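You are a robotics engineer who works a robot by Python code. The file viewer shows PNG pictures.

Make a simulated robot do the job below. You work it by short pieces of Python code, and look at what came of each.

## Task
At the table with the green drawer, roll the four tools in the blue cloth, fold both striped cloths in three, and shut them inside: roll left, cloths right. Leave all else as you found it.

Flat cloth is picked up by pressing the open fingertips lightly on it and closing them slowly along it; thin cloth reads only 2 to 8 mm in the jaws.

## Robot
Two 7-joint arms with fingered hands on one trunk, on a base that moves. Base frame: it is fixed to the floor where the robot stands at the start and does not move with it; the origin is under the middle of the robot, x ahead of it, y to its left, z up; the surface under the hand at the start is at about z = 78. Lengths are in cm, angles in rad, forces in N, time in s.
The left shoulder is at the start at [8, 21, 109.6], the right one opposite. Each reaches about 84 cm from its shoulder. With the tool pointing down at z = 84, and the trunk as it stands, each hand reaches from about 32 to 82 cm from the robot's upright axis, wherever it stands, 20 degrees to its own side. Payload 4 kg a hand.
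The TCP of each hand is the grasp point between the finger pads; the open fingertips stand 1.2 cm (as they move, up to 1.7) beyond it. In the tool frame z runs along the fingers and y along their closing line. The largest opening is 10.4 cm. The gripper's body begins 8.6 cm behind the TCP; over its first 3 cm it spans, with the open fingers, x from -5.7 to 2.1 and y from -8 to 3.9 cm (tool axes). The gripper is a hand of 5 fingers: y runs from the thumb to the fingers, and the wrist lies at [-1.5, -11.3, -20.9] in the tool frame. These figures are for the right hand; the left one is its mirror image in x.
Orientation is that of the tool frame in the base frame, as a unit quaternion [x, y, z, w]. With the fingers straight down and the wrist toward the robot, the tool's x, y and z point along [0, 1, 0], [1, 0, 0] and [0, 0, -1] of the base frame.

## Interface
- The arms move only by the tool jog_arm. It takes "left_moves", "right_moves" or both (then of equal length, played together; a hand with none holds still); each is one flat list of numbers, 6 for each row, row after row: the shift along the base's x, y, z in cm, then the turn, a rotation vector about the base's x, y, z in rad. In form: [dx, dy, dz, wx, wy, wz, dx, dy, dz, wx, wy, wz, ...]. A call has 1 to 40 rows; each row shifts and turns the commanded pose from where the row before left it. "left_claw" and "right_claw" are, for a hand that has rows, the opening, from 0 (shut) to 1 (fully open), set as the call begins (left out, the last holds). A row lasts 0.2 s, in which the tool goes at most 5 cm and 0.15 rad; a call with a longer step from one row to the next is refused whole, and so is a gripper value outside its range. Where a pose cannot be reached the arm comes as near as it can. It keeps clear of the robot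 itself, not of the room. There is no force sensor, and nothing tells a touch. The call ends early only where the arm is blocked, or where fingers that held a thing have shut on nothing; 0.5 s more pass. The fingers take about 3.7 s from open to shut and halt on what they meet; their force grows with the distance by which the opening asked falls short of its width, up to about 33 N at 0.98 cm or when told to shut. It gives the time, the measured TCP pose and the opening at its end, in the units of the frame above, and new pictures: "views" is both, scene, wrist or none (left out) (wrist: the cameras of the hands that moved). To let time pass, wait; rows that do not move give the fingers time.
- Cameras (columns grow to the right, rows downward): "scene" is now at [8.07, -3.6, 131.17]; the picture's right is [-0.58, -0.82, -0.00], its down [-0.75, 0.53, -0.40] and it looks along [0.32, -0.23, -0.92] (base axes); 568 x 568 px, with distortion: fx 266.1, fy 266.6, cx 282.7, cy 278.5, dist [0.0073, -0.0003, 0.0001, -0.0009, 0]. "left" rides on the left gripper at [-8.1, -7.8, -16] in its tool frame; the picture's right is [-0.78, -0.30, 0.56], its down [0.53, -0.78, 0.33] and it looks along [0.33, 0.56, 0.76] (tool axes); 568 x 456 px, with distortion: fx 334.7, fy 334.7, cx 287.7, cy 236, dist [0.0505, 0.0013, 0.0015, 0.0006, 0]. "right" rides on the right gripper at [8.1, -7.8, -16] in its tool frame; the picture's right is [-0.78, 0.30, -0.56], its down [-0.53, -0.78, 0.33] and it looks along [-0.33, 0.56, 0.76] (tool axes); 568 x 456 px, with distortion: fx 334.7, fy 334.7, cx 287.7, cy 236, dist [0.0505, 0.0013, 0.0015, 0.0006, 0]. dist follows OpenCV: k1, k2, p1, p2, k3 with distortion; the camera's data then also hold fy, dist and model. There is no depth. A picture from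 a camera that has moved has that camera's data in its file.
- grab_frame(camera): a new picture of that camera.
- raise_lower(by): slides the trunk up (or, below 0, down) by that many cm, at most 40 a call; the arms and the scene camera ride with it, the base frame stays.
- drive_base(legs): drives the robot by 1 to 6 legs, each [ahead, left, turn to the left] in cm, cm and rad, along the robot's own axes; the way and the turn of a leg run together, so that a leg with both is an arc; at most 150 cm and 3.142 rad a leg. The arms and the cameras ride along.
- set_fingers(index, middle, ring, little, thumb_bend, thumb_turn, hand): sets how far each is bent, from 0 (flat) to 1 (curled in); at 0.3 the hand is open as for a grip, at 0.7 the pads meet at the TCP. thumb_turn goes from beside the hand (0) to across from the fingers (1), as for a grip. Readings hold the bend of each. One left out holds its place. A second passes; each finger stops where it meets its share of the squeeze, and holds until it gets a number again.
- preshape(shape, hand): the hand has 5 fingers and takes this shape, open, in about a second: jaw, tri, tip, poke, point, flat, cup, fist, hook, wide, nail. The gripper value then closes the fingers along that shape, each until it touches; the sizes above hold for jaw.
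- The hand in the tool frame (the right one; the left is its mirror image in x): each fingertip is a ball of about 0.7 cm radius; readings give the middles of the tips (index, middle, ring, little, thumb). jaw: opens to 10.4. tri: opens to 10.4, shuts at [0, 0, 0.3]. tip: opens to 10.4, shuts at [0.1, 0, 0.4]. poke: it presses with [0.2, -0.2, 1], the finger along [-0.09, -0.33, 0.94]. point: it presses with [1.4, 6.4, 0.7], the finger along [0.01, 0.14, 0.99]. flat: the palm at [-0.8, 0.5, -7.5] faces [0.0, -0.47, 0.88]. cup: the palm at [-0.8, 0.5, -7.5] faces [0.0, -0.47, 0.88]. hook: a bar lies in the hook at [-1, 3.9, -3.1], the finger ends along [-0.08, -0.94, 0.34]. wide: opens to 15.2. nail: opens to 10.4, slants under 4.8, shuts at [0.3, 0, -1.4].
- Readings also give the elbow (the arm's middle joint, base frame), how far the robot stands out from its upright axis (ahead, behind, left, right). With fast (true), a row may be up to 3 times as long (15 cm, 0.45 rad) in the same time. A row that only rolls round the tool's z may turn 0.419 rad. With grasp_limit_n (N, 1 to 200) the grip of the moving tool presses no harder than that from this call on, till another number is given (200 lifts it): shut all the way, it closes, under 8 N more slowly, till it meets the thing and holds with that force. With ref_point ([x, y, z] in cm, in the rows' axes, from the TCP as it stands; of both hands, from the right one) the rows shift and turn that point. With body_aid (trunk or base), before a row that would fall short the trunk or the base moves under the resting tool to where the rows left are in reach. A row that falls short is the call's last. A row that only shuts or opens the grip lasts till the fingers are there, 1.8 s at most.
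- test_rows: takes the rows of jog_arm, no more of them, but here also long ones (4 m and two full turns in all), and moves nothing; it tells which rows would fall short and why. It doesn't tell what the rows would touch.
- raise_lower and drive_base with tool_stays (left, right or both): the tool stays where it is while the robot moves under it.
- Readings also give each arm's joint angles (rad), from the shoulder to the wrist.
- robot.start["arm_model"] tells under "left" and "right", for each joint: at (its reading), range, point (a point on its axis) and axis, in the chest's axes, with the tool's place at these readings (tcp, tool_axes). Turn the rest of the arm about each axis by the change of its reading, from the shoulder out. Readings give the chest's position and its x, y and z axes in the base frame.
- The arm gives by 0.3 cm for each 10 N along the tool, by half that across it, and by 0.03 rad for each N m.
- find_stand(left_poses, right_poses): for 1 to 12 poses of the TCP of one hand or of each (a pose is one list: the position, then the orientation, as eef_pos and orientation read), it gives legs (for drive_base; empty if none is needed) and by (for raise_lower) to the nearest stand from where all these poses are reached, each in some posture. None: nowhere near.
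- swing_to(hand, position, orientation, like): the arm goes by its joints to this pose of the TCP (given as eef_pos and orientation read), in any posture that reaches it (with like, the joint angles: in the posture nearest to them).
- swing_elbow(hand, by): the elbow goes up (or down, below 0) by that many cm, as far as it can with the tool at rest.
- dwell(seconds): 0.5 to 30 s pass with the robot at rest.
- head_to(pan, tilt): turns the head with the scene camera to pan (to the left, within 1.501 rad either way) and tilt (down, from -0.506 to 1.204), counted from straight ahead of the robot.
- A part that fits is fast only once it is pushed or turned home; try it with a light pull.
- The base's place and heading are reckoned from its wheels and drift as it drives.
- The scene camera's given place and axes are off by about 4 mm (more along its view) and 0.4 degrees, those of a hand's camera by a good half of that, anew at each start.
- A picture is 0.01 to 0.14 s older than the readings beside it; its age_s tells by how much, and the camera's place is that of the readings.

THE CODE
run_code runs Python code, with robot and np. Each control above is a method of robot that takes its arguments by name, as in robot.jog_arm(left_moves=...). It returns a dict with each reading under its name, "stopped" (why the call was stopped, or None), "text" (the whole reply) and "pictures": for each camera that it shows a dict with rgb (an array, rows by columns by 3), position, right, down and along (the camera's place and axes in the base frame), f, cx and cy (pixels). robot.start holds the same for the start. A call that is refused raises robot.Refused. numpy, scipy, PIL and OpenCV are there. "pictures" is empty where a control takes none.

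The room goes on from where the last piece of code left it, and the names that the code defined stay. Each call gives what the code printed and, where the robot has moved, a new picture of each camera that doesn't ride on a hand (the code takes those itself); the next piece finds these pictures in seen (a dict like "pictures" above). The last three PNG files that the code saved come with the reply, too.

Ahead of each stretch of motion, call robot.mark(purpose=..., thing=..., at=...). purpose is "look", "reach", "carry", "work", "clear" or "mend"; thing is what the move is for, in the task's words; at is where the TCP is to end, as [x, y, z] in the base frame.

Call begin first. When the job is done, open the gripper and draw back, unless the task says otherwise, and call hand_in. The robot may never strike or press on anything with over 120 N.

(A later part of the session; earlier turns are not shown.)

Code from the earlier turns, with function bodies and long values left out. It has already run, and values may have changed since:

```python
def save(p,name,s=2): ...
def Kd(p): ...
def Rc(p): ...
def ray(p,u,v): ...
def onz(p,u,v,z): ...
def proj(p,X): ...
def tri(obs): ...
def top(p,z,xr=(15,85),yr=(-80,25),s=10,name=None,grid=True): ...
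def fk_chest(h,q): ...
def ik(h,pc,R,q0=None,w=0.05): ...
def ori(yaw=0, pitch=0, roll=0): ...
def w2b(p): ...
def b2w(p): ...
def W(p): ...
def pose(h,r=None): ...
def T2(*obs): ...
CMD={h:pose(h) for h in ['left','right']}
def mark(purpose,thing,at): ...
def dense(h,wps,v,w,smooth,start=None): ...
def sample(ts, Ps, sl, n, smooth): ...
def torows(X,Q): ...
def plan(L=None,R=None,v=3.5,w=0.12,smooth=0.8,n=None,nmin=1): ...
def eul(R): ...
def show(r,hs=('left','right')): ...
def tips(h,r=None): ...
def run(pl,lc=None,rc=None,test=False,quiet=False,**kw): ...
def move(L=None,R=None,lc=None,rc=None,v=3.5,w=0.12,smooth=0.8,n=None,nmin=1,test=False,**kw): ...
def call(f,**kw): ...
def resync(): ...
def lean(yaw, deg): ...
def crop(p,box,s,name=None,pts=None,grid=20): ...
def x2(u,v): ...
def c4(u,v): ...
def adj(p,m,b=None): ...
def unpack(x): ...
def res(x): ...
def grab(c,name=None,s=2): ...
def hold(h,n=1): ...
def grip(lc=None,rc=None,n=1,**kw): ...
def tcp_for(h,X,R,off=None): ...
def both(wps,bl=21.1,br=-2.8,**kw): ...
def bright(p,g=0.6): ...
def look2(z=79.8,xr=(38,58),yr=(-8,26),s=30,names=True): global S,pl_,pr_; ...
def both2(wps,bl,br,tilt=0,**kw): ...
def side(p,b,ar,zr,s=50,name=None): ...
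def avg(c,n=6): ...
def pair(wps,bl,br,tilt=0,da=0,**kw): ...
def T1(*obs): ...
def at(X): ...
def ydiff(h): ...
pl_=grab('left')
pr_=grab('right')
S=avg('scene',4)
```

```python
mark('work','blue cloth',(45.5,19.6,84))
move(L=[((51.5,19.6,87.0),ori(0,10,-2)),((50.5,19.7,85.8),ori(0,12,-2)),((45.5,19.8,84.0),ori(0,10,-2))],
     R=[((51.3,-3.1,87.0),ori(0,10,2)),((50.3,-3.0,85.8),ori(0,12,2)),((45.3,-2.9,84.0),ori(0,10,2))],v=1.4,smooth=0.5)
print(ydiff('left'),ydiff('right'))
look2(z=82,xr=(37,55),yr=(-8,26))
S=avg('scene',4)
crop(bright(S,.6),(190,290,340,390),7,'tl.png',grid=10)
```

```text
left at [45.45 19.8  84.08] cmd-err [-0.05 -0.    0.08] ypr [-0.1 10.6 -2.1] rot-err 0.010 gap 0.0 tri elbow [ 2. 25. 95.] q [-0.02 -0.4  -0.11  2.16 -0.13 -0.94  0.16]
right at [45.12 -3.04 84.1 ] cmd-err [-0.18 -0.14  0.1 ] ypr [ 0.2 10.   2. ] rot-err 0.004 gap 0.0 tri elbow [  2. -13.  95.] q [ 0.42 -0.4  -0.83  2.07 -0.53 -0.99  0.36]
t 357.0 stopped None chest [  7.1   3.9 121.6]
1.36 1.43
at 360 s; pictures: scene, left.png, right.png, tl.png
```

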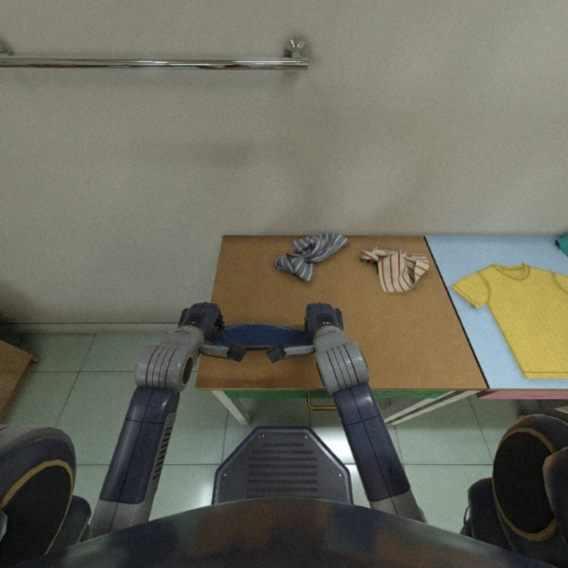

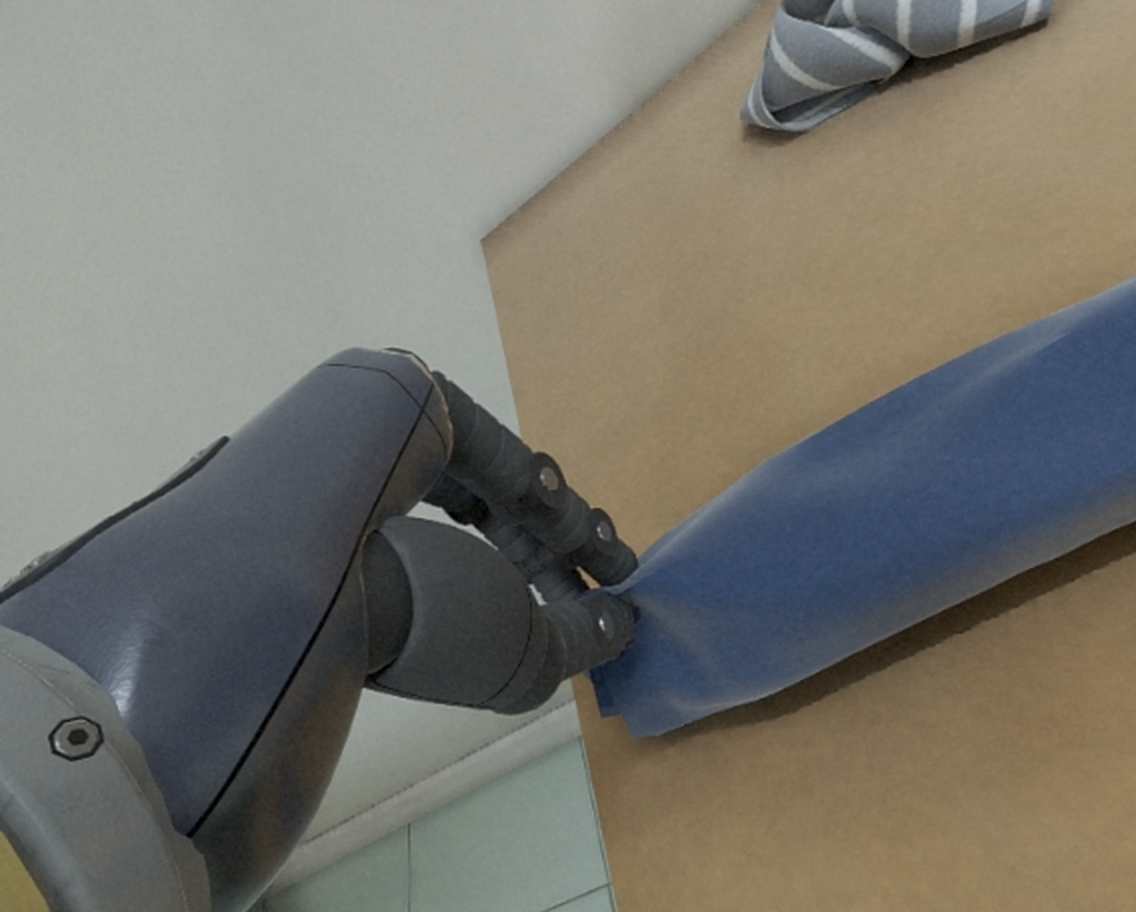

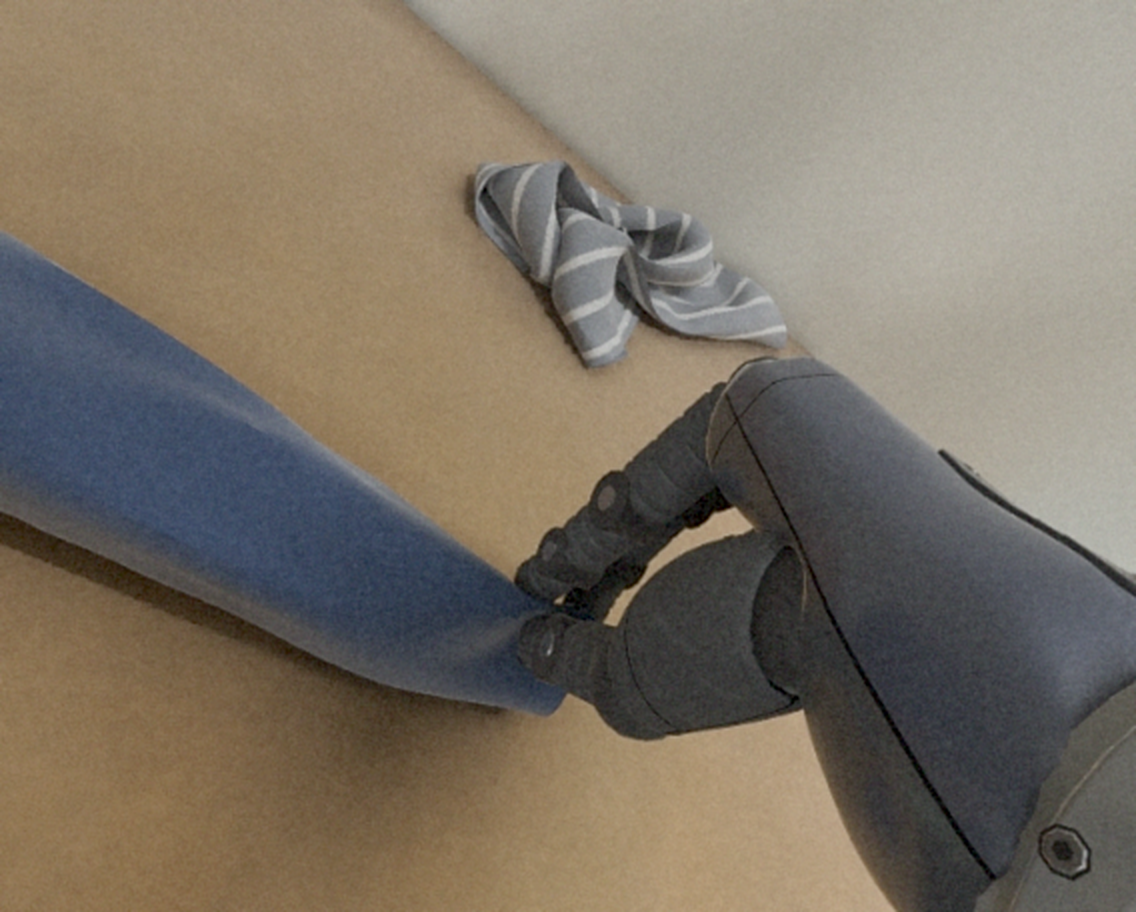

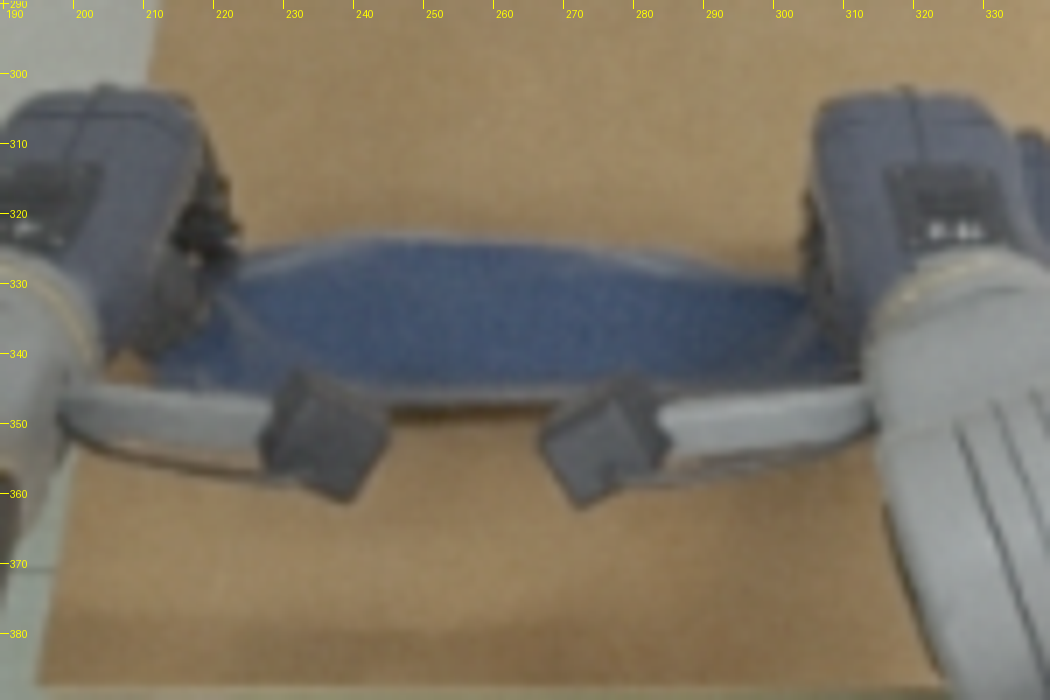

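```python
mark('carry','roll',(41.8,19.9,80.3))
move(L=[((42.5,19.9,81.6),ori(0,5,-2)),((41.8,19.9,80.3),ori(0,2,-2))],
     R=[((42.5,-2.9,81.6),ori(0,5,2)),((41.8,-2.9,80.3),ori(0,2,2))],v=1.0,smooth=0.5)
mark('clear','roll',(46,20.5,93))
grip(lc=2.6,rc=2.6,n=5)
move(L=[((41.8,20.2,84),ori(0,0,-2)),((45,20.5,92),ori(0,-6,-2))],R=[((41.8,-3.3,84),ori(0,0,2)),((45,-9,92),ori(0,-6,2))],v=2.5,smooth=0.6)
look2(z=79.5,xr=(33,51),yr=(-8,26))
S=avg('scene',4)
```

```text
left at [41.71 19.94 80.4 ] cmd-err [-0.09  0.04  0.1 ] ypr [-0.3  2.5 -2.2] rot-err 0.011 gap 0.0 tri elbow [-0. 25. 96.] q [-0.03 -0.46 -0.1   2.13 -0.09 -0.99  0.14]
right at [41.64 -2.99 80.43] cmd-err [-0.16 -0.09  0.13] ypr [0.4 1.9 2. ] rot-err 0.007 gap 0.0 tri elbow [  1. -13.  95.] q [ 0.4  -0.46 -0.77  2.04 -0.48 -1.03  0.32]
t 362.5 stopped None chest [  7.1   3.9 121.6]
left at [41.76 19.87 80.37] cmd-err [-0.04 -0.03  0.07] ypr [-0.3  2.5 -2.2] rot-err 0.011 gap 2.57 tri elbow [ 0. 26. 96.] q [-0.03 -0.46 -0.1   2.13 -0.09 -0.98  0.14]
right at [41.65 -2.98 80.45] cmd-err [-0.15 -0.08  0.15] ypr [0.4 1.9 2. ] rot-err 0.007 gap 2.82 tri elbow [  1. -13.  95.] q [ 0.4  -0.46 -0.77  2.04 -0.48 -1.03  0.32]
t 364.3 stopped None chest [  7.1   3.9 121.6]
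left at [44.91 20.52 92.06] cmd-err [-0.09  0.02  0.06] ypr [ 0.1 -5.7 -2.1] rot-err 0.006 gap 2.57 tri elbow [16. 25. 92.] q [-0.01  0.08 -0.09  2.26 -0.02 -1.8   0.11]
right at [44.81 -9.09 92.15] cmd-err [-0.19 -0.09  0.15] ypr [ 0.3 -6.   2.2] rot-err 0.006 gap 2.82 tri elbow [ 18. -21.  92.] q [ 0.55  0.18 -0.88  2.23 -0.01 -1.82  0.35]
t 366.3 stopped None chest [  7.2   3.9 121.6]
at 366 s; pictures: scene, left.png, right.png, tl.png
```

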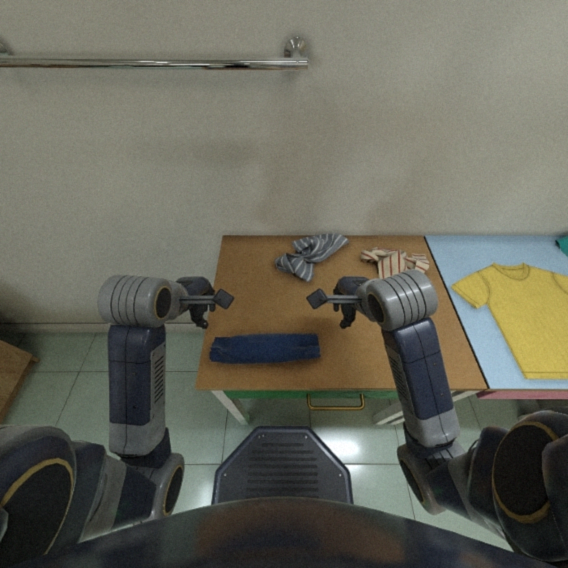

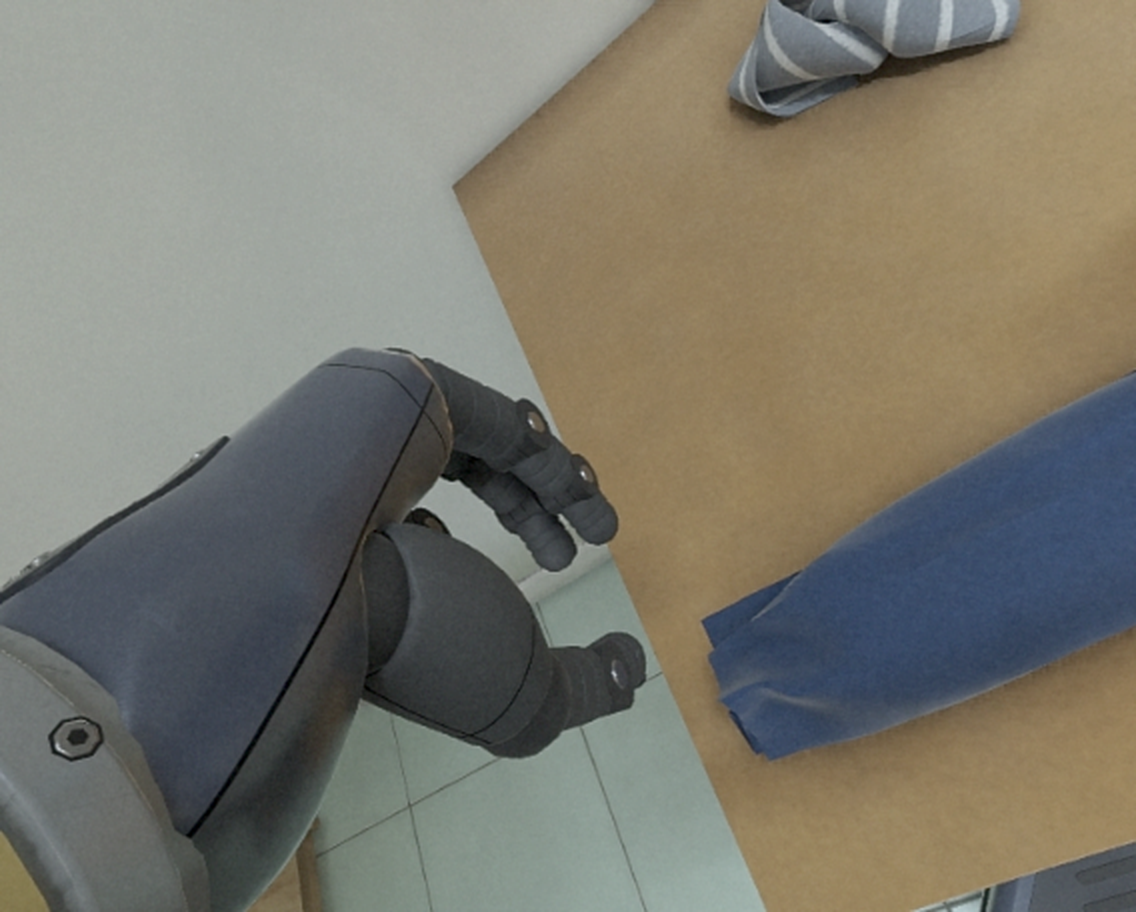

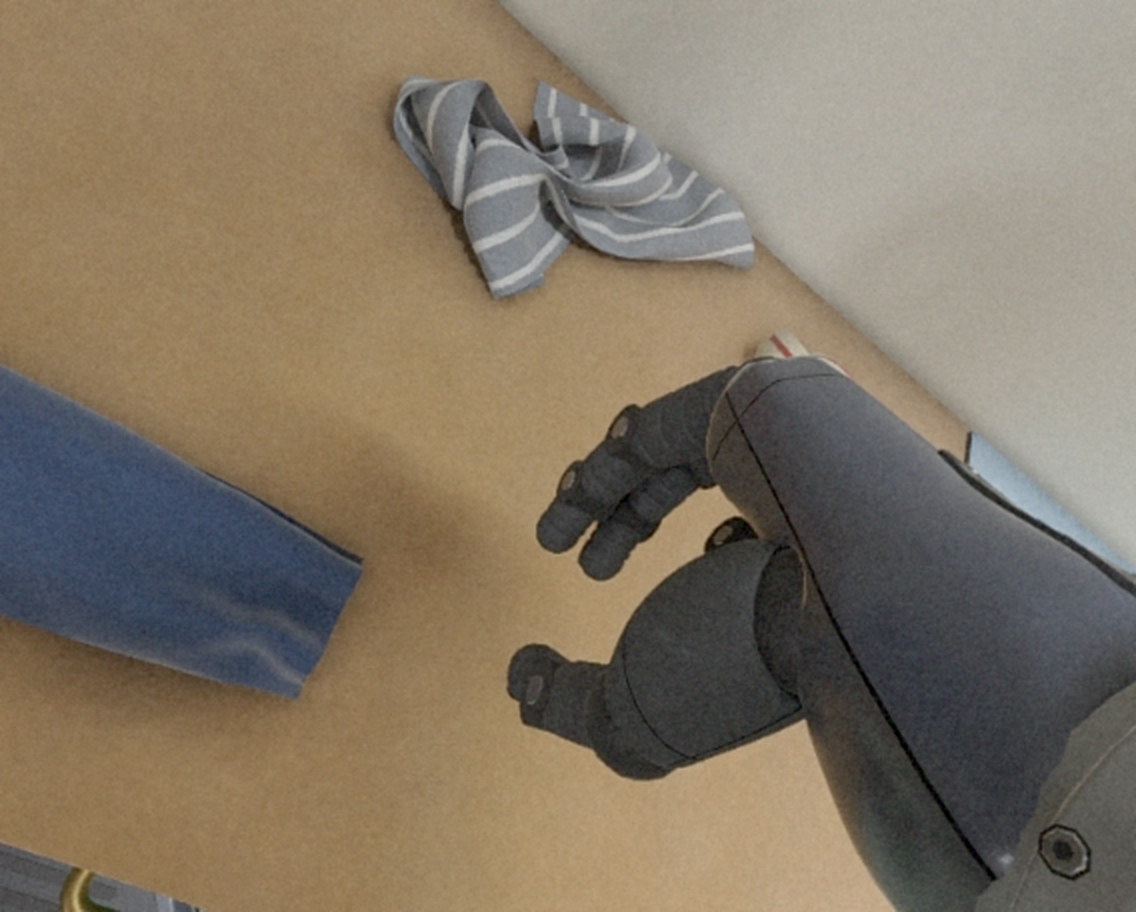

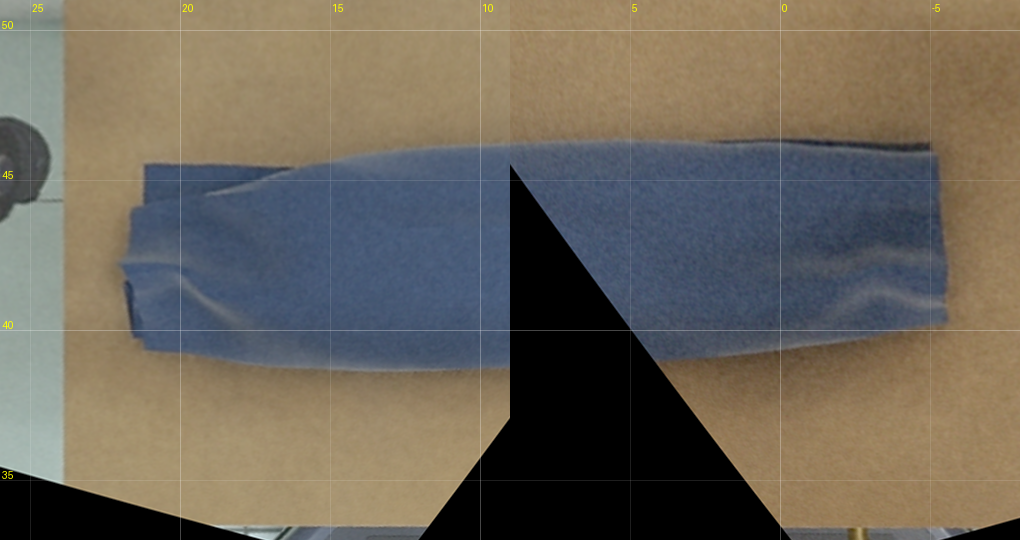

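```python
mark('reach','red striped cloth',(45,-37,92))
r=call('drive_base',legs=[[0,-28,0]])
resync()
print(r['stopped'], r['text'][-420:])
print(CMD['left'][0],CMD['right'][0],eul(CMD['left'][1]))
S=avg('scene',4); pl_=avg('left',3); pr_=avg('right',3)
save(bright(pl_,.8),'left.png'); save(bright(pr_,.7),'right.png')
top(bright(S,.8),78.0,xr=(28,88),yr=(-55,30),s=12,name='tl.png')
```

```text
None 82, -6.15], [0.08, -2.17, 0.3]]
right_joint angles: [0.55, 0.176, -0.878, 2.232, -0.012, -1.82, 0.353]
right_elbow: [-0.2, -51.4, 91.9]
trunk travel left (down, up): [-59.1, 24.9]
robot x, y, heading: [-1.72, -24.68, -0.348]
stands out: [44.0, 27.0, 27.0, 30.0]
chest position: [-1.7, -25.04, 121.63]
chest axes: [[0.9397, -0.342, -0.0015], [0.342, 0.9397, 0.0009], [0.0011, -0.0013, 1.0]]
head pan, tilt: [0.002, 0.951]
[44.62658828 -7.43613602 92.06      ] [ 44.58216043 -37.0353476   92.12      ] [ 0.1 -5.7 -2.1]
at 369 s; pictures: scene, left.png, right.png, tl.png
```

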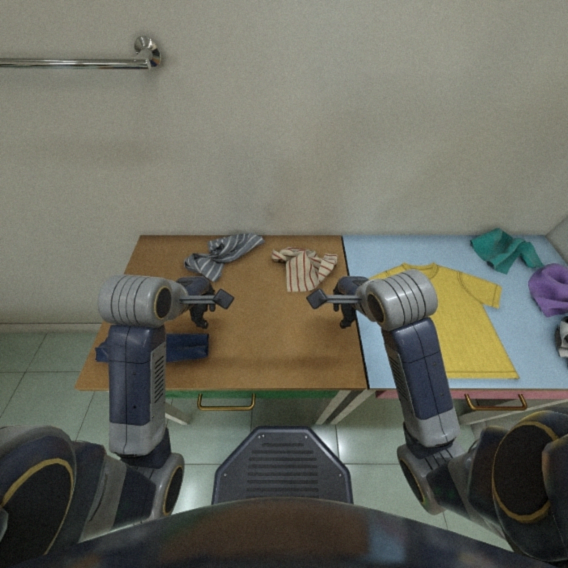

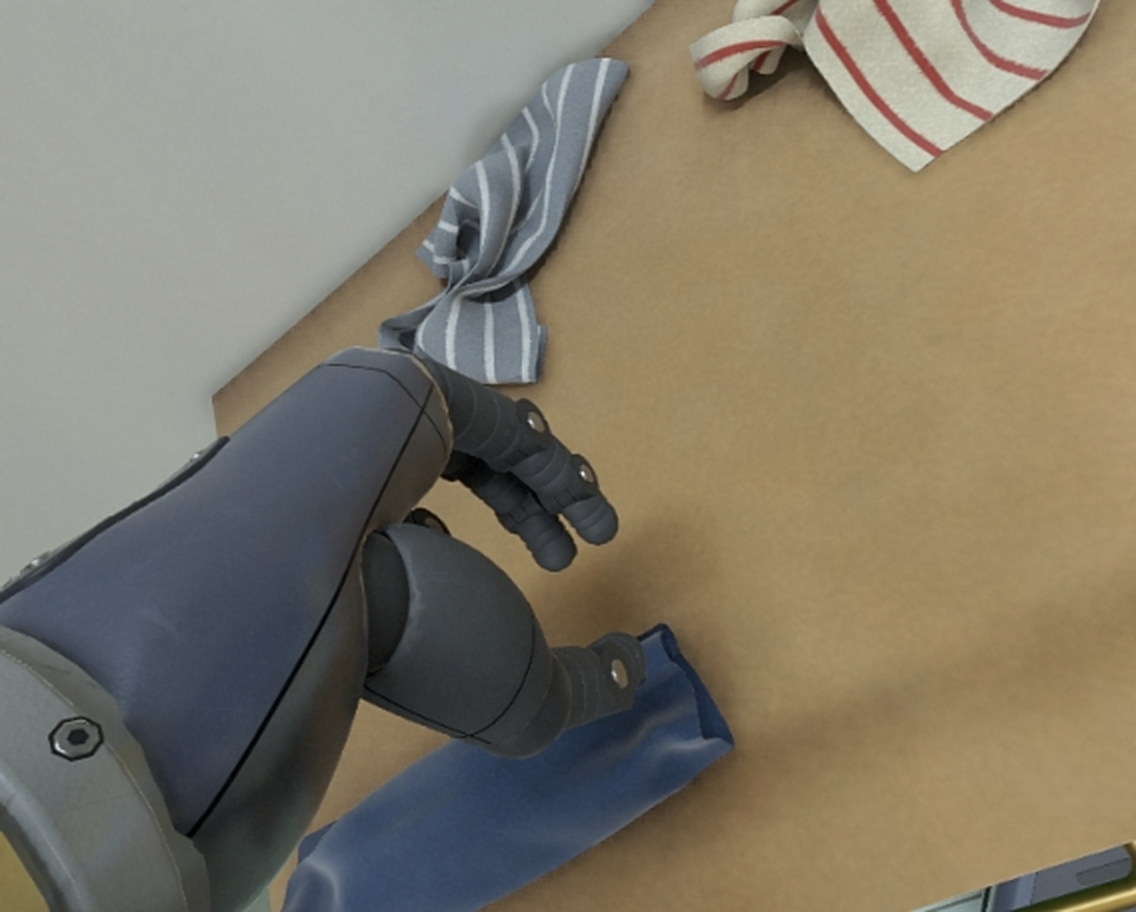

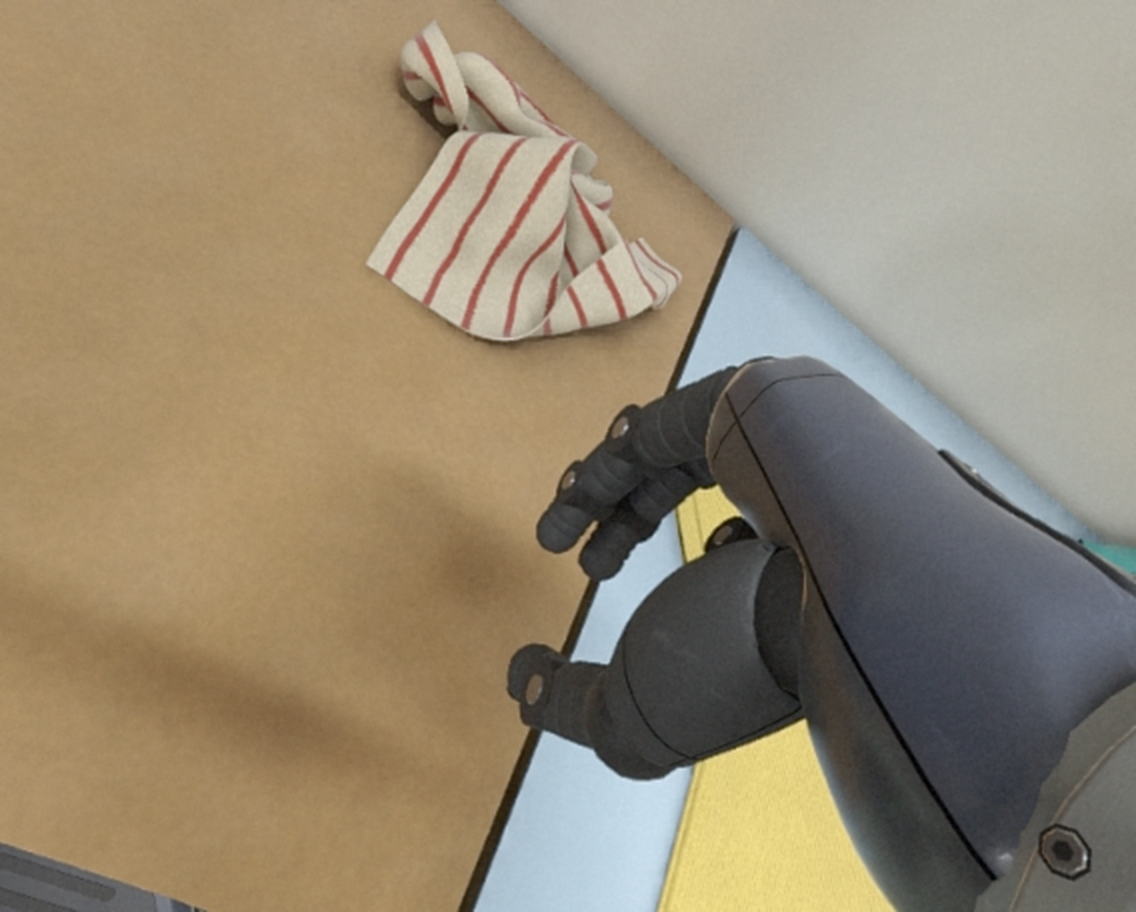

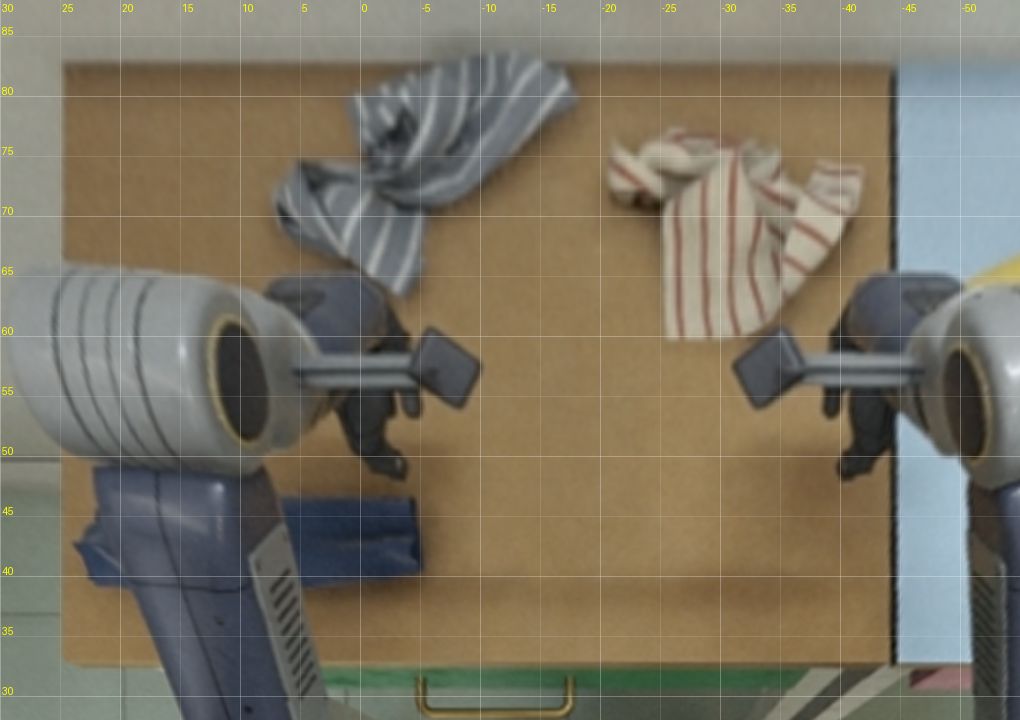

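```python
pr_=avg('right',8); RED_R0=pr_; RED_L0=avg('left',6); RED_S0=avg('scene',8)
crop(pr_,(175,0,355,180),6,'c1.png',grid=10)
crop(bright(RED_S0,.8),(265,238,345,298),12,'c2.png',grid=10)
top(pr_,79.0,xr=(56,80),yr=(-46,-18),s=36,name='tl.png')
```

```text
at 369 s; pictures: c1.png, c2.png, tl.png
```

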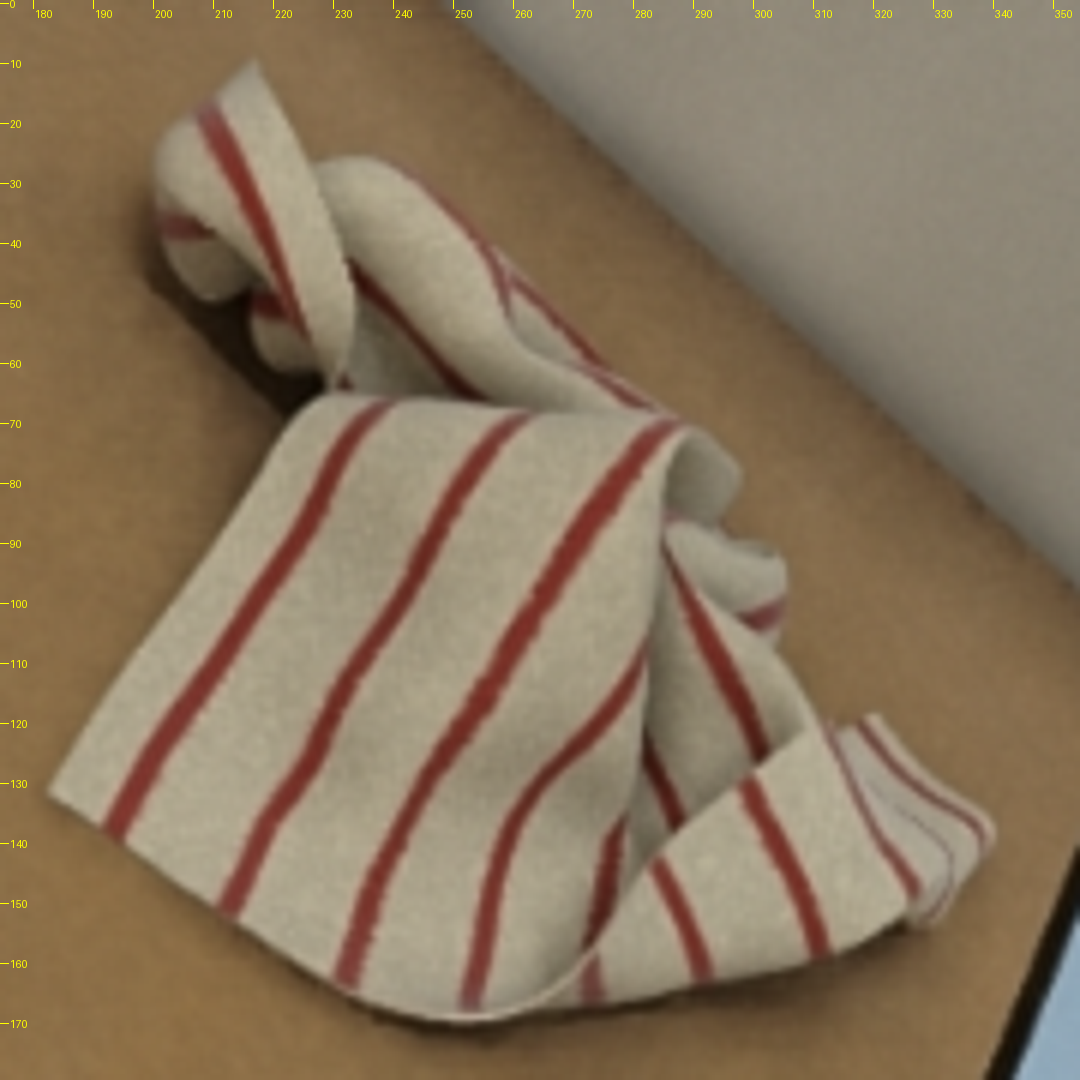

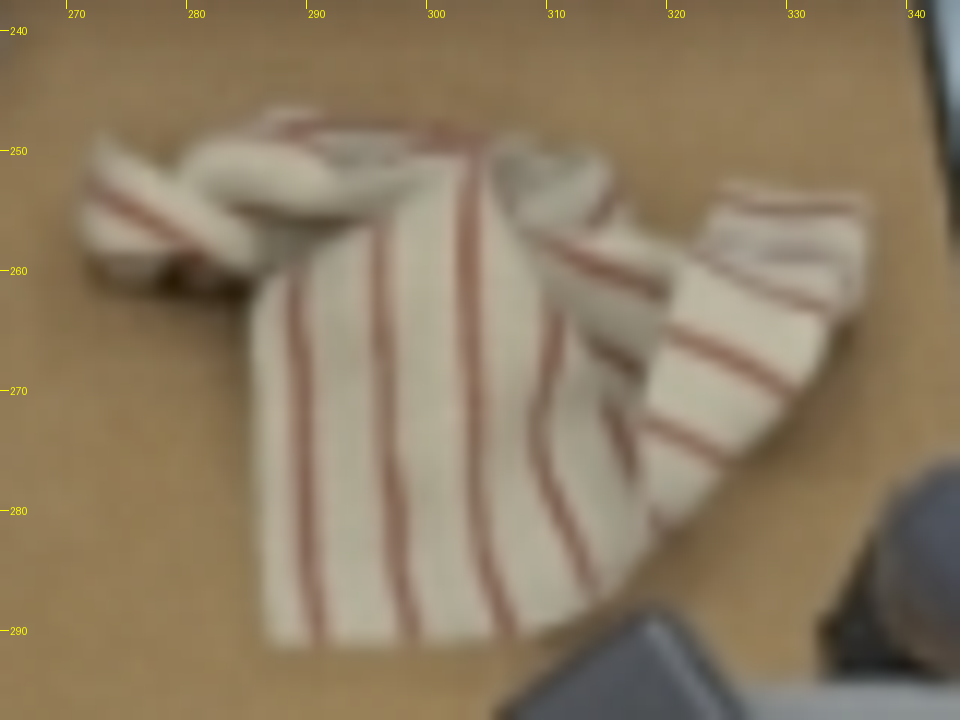

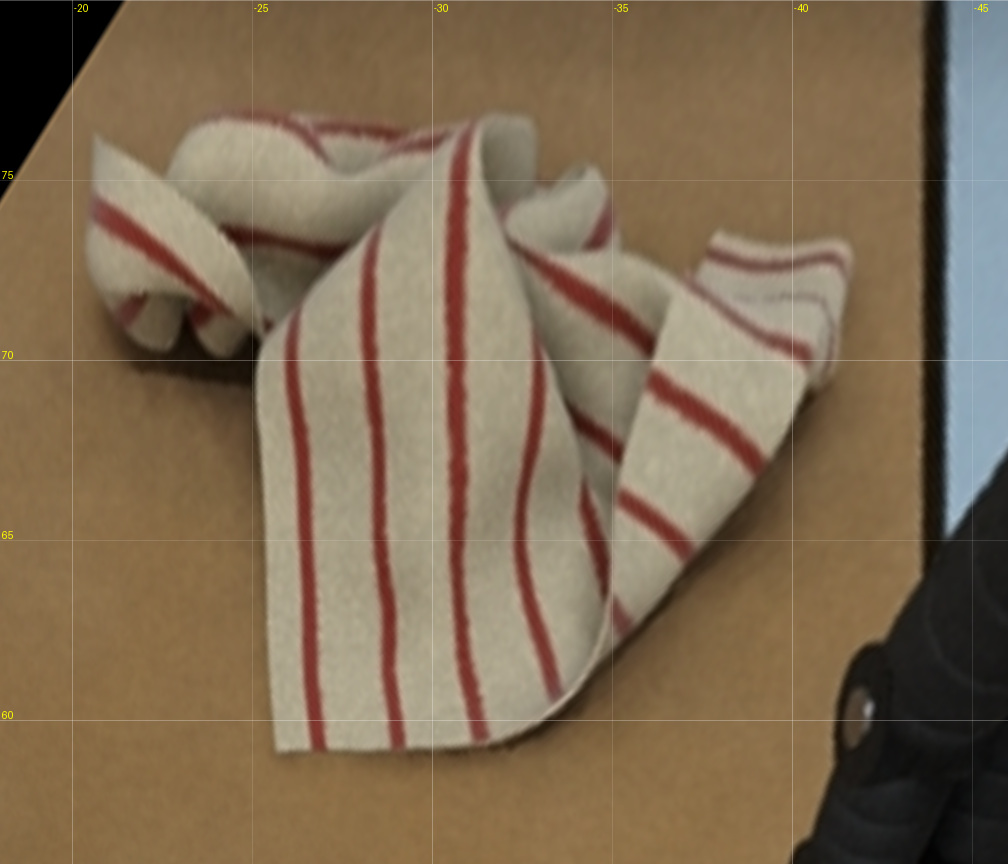

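```python
print(T1((RED_R0,320.3,118.3),(RED_S0,324.5,252.7)), T1((RED_R0,340.5,137.5),(RED_S0,337,253.7)), T1((RED_R0,182.3,131.5),(RED_S0,286.7,291.3),(RED_L0,*x2(916,172))))
Lw=[((58,-20,88),ori(-25,-2,0))]
Rw=[((60,-39,91),ori(12,0,0)),((70,-39.5,87),ori(28,0,0))]
move(L=Lw,R=Rw,test=True)
```

```text
(array([ 74.3 , -37.97,  78.36]), [[-0.3, -0.4], [0.2, 0.0]]) (array([ 73.9 , -41.87,  78.37]), [[0.2, 0.4], [-0.2, -0.1]]) (array([ 59.59, -25.52,  78.28]), [[-0.5, 0.0], [0.2, -0.1], [-0.1, 0.2]])
10 rows: every row is in reach
left fingertips at the last pose, as now bent (base frame): [[48.6, -40.4, 87.5], [49.9, -39.2, 87.5], [49.2, -36.3, 93.6], [50.0, -35.3, 94.2], [46.3, -36.9, 87.8]]
right fingertips at the last pose, as now bent (base frame): [[54.3, -59.6, 86.6], [54.7, -61.4, 86.7], [52.1, -63.3, 92.5], [52.2, -64.5, 93.2], [50.3, -61.1, 86.7]]
at 369 s; pictures: scene
```

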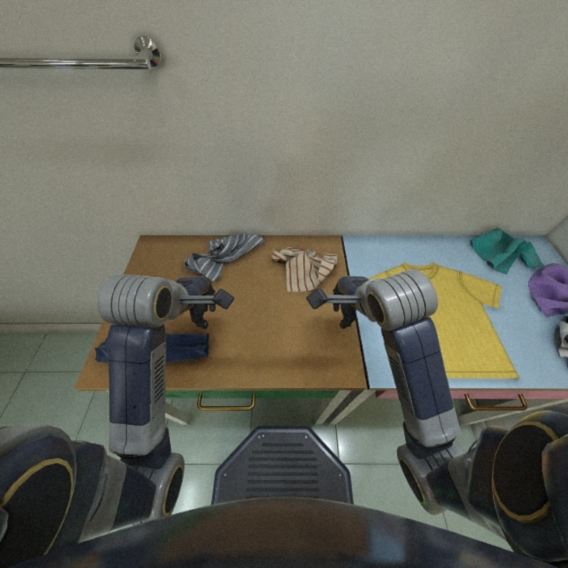

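```python
mark('reach','red striped cloth',(70,-39.5,87))
move(L=Lw,R=Rw,lc=2.0,rc=2.0,v=3.5)
pr_=avg('right',6); pl_=avg('left',4); RED_R1=pr_; RED_L1=pl_
save(bright(pr_,.9),'right.png'); save(bright(pl_,.9),'left.png')
top(pr_,78.5,xr=(62,80),yr=(-46,-26),s=50,name='tl.png')
```

```text
left at [ 57.98 -19.96  88.02] cmd-err [-0.02  0.04  0.02] ypr [-25.   -2.2   0.2] rot-err 0.004 gap 2.11 tri elbow [25. -4. 94.] q [-0.15  0.42 -0.21  1.65  0.12 -1.46 -0.04]
right at [ 69.98 -39.43  87.08] cmd-err [-0.02  0.07  0.08] ypr [27.7 -0.  -0.2] rot-err 0.006 gap 1.94 tri elbow [ 33. -54.  99.] q [ 0.4   0.79 -0.7   1.18  0.63 -1.18 -0.24]
t 371.2 stopped None chest [  7.  -24.1 121.6]
at 371 s; pictures: scene, right.png, left.png, tl.png
```

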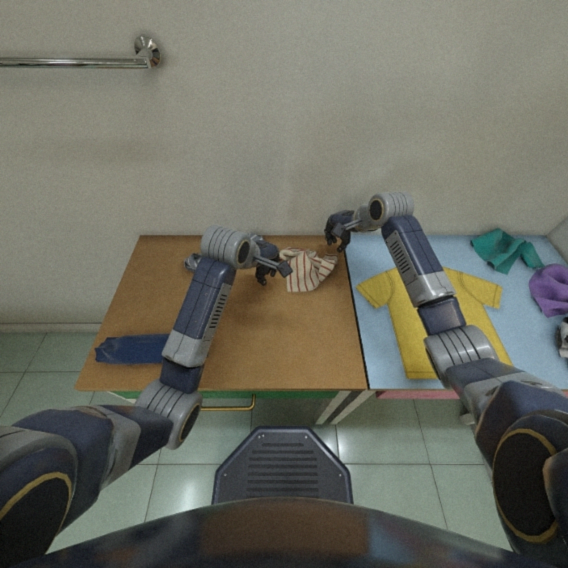

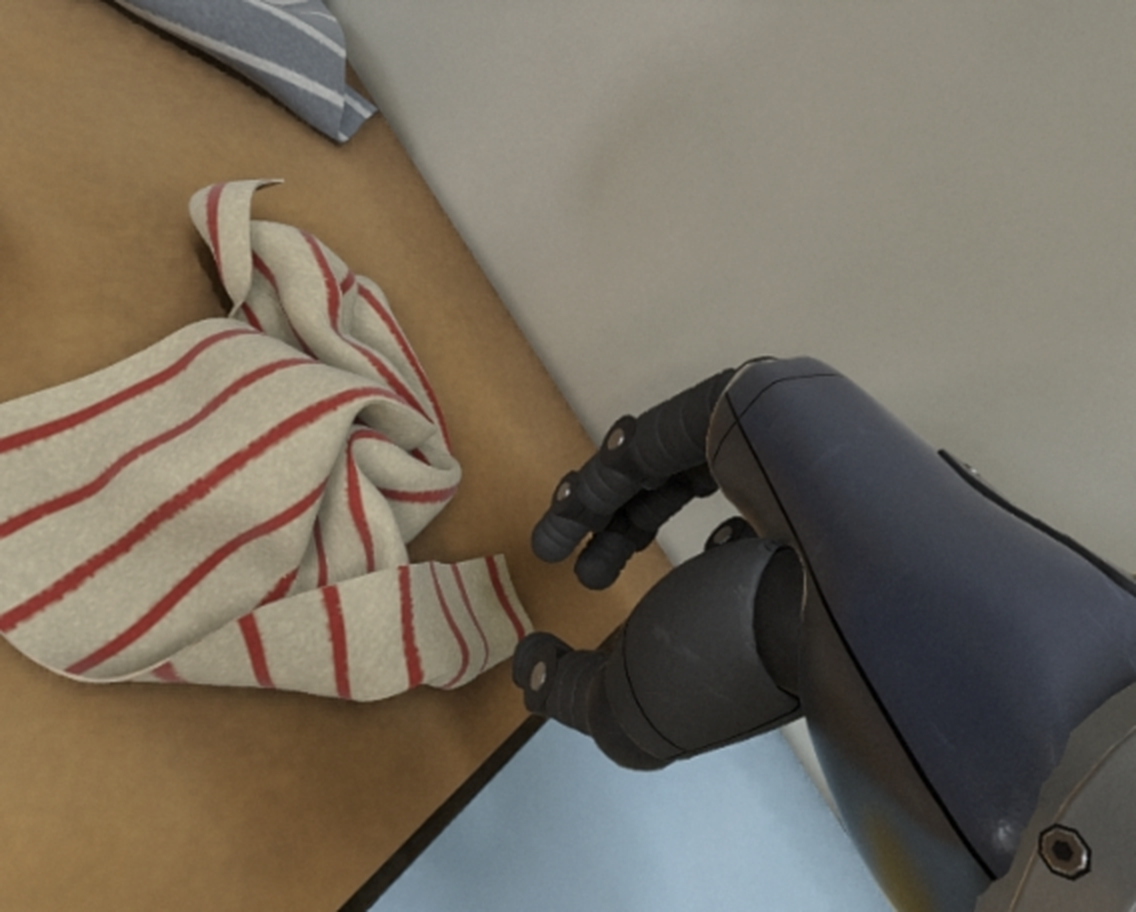

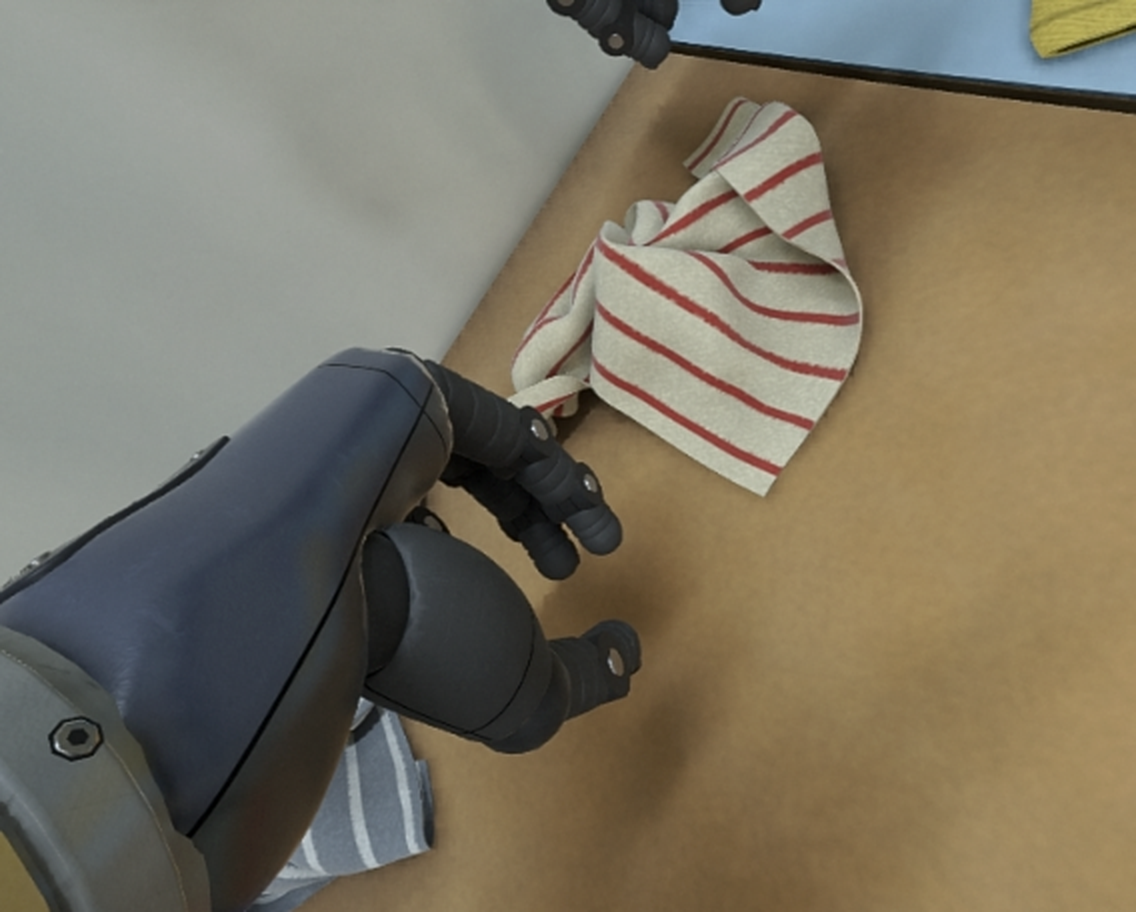

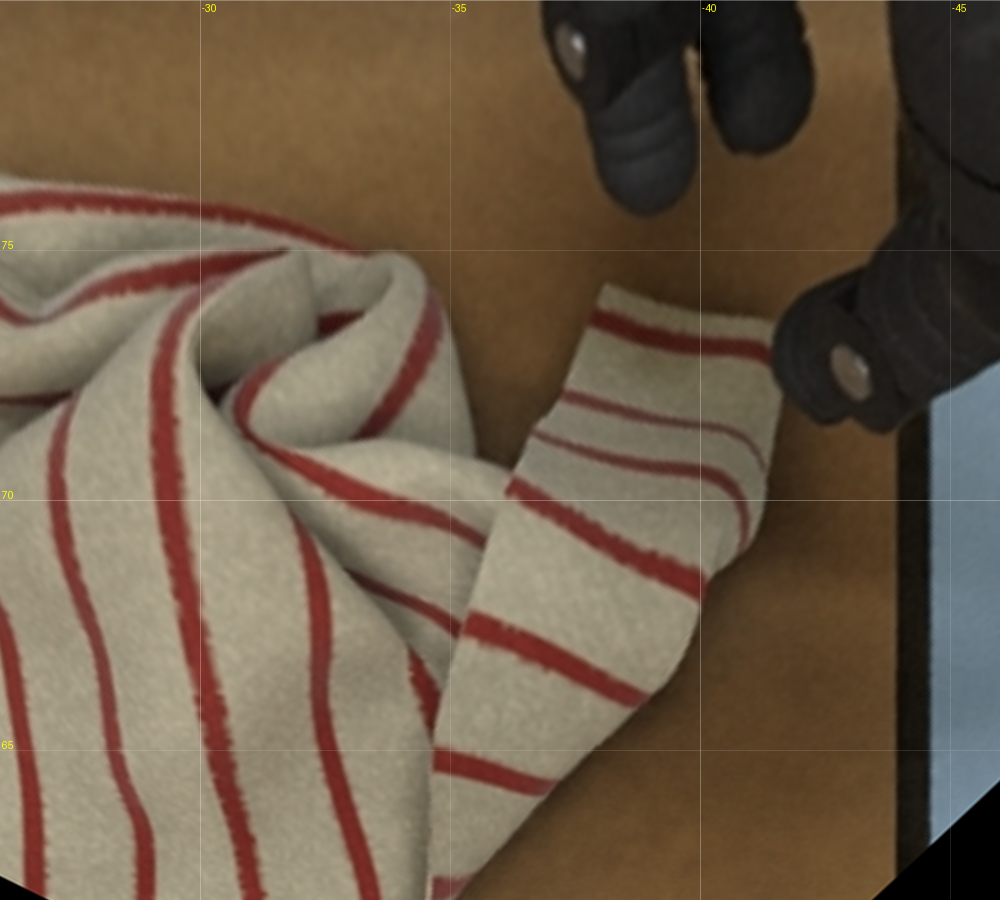

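```python
crop(RED_R1,(80,75,190,185),9,'c1.png',grid=10)
crop(RED_L0,(335,0,425,65),11,'c2.png',grid=10)
crop(RED_R0,(190,0,260,80),12,'c3.png',grid=10)
print(T1((RED_R0,217,9.7),(RED_R1,*x2(284,181)),(RED_S0,272.5,248.5)))
```

```text
(array([ 74.17, -21.11,  80.59]), [[-0.3, 0.3], [0.3, -0.6], [0.1, -0.0]])
at 371 s; pictures: c1.png, c2.png, c3.png
```

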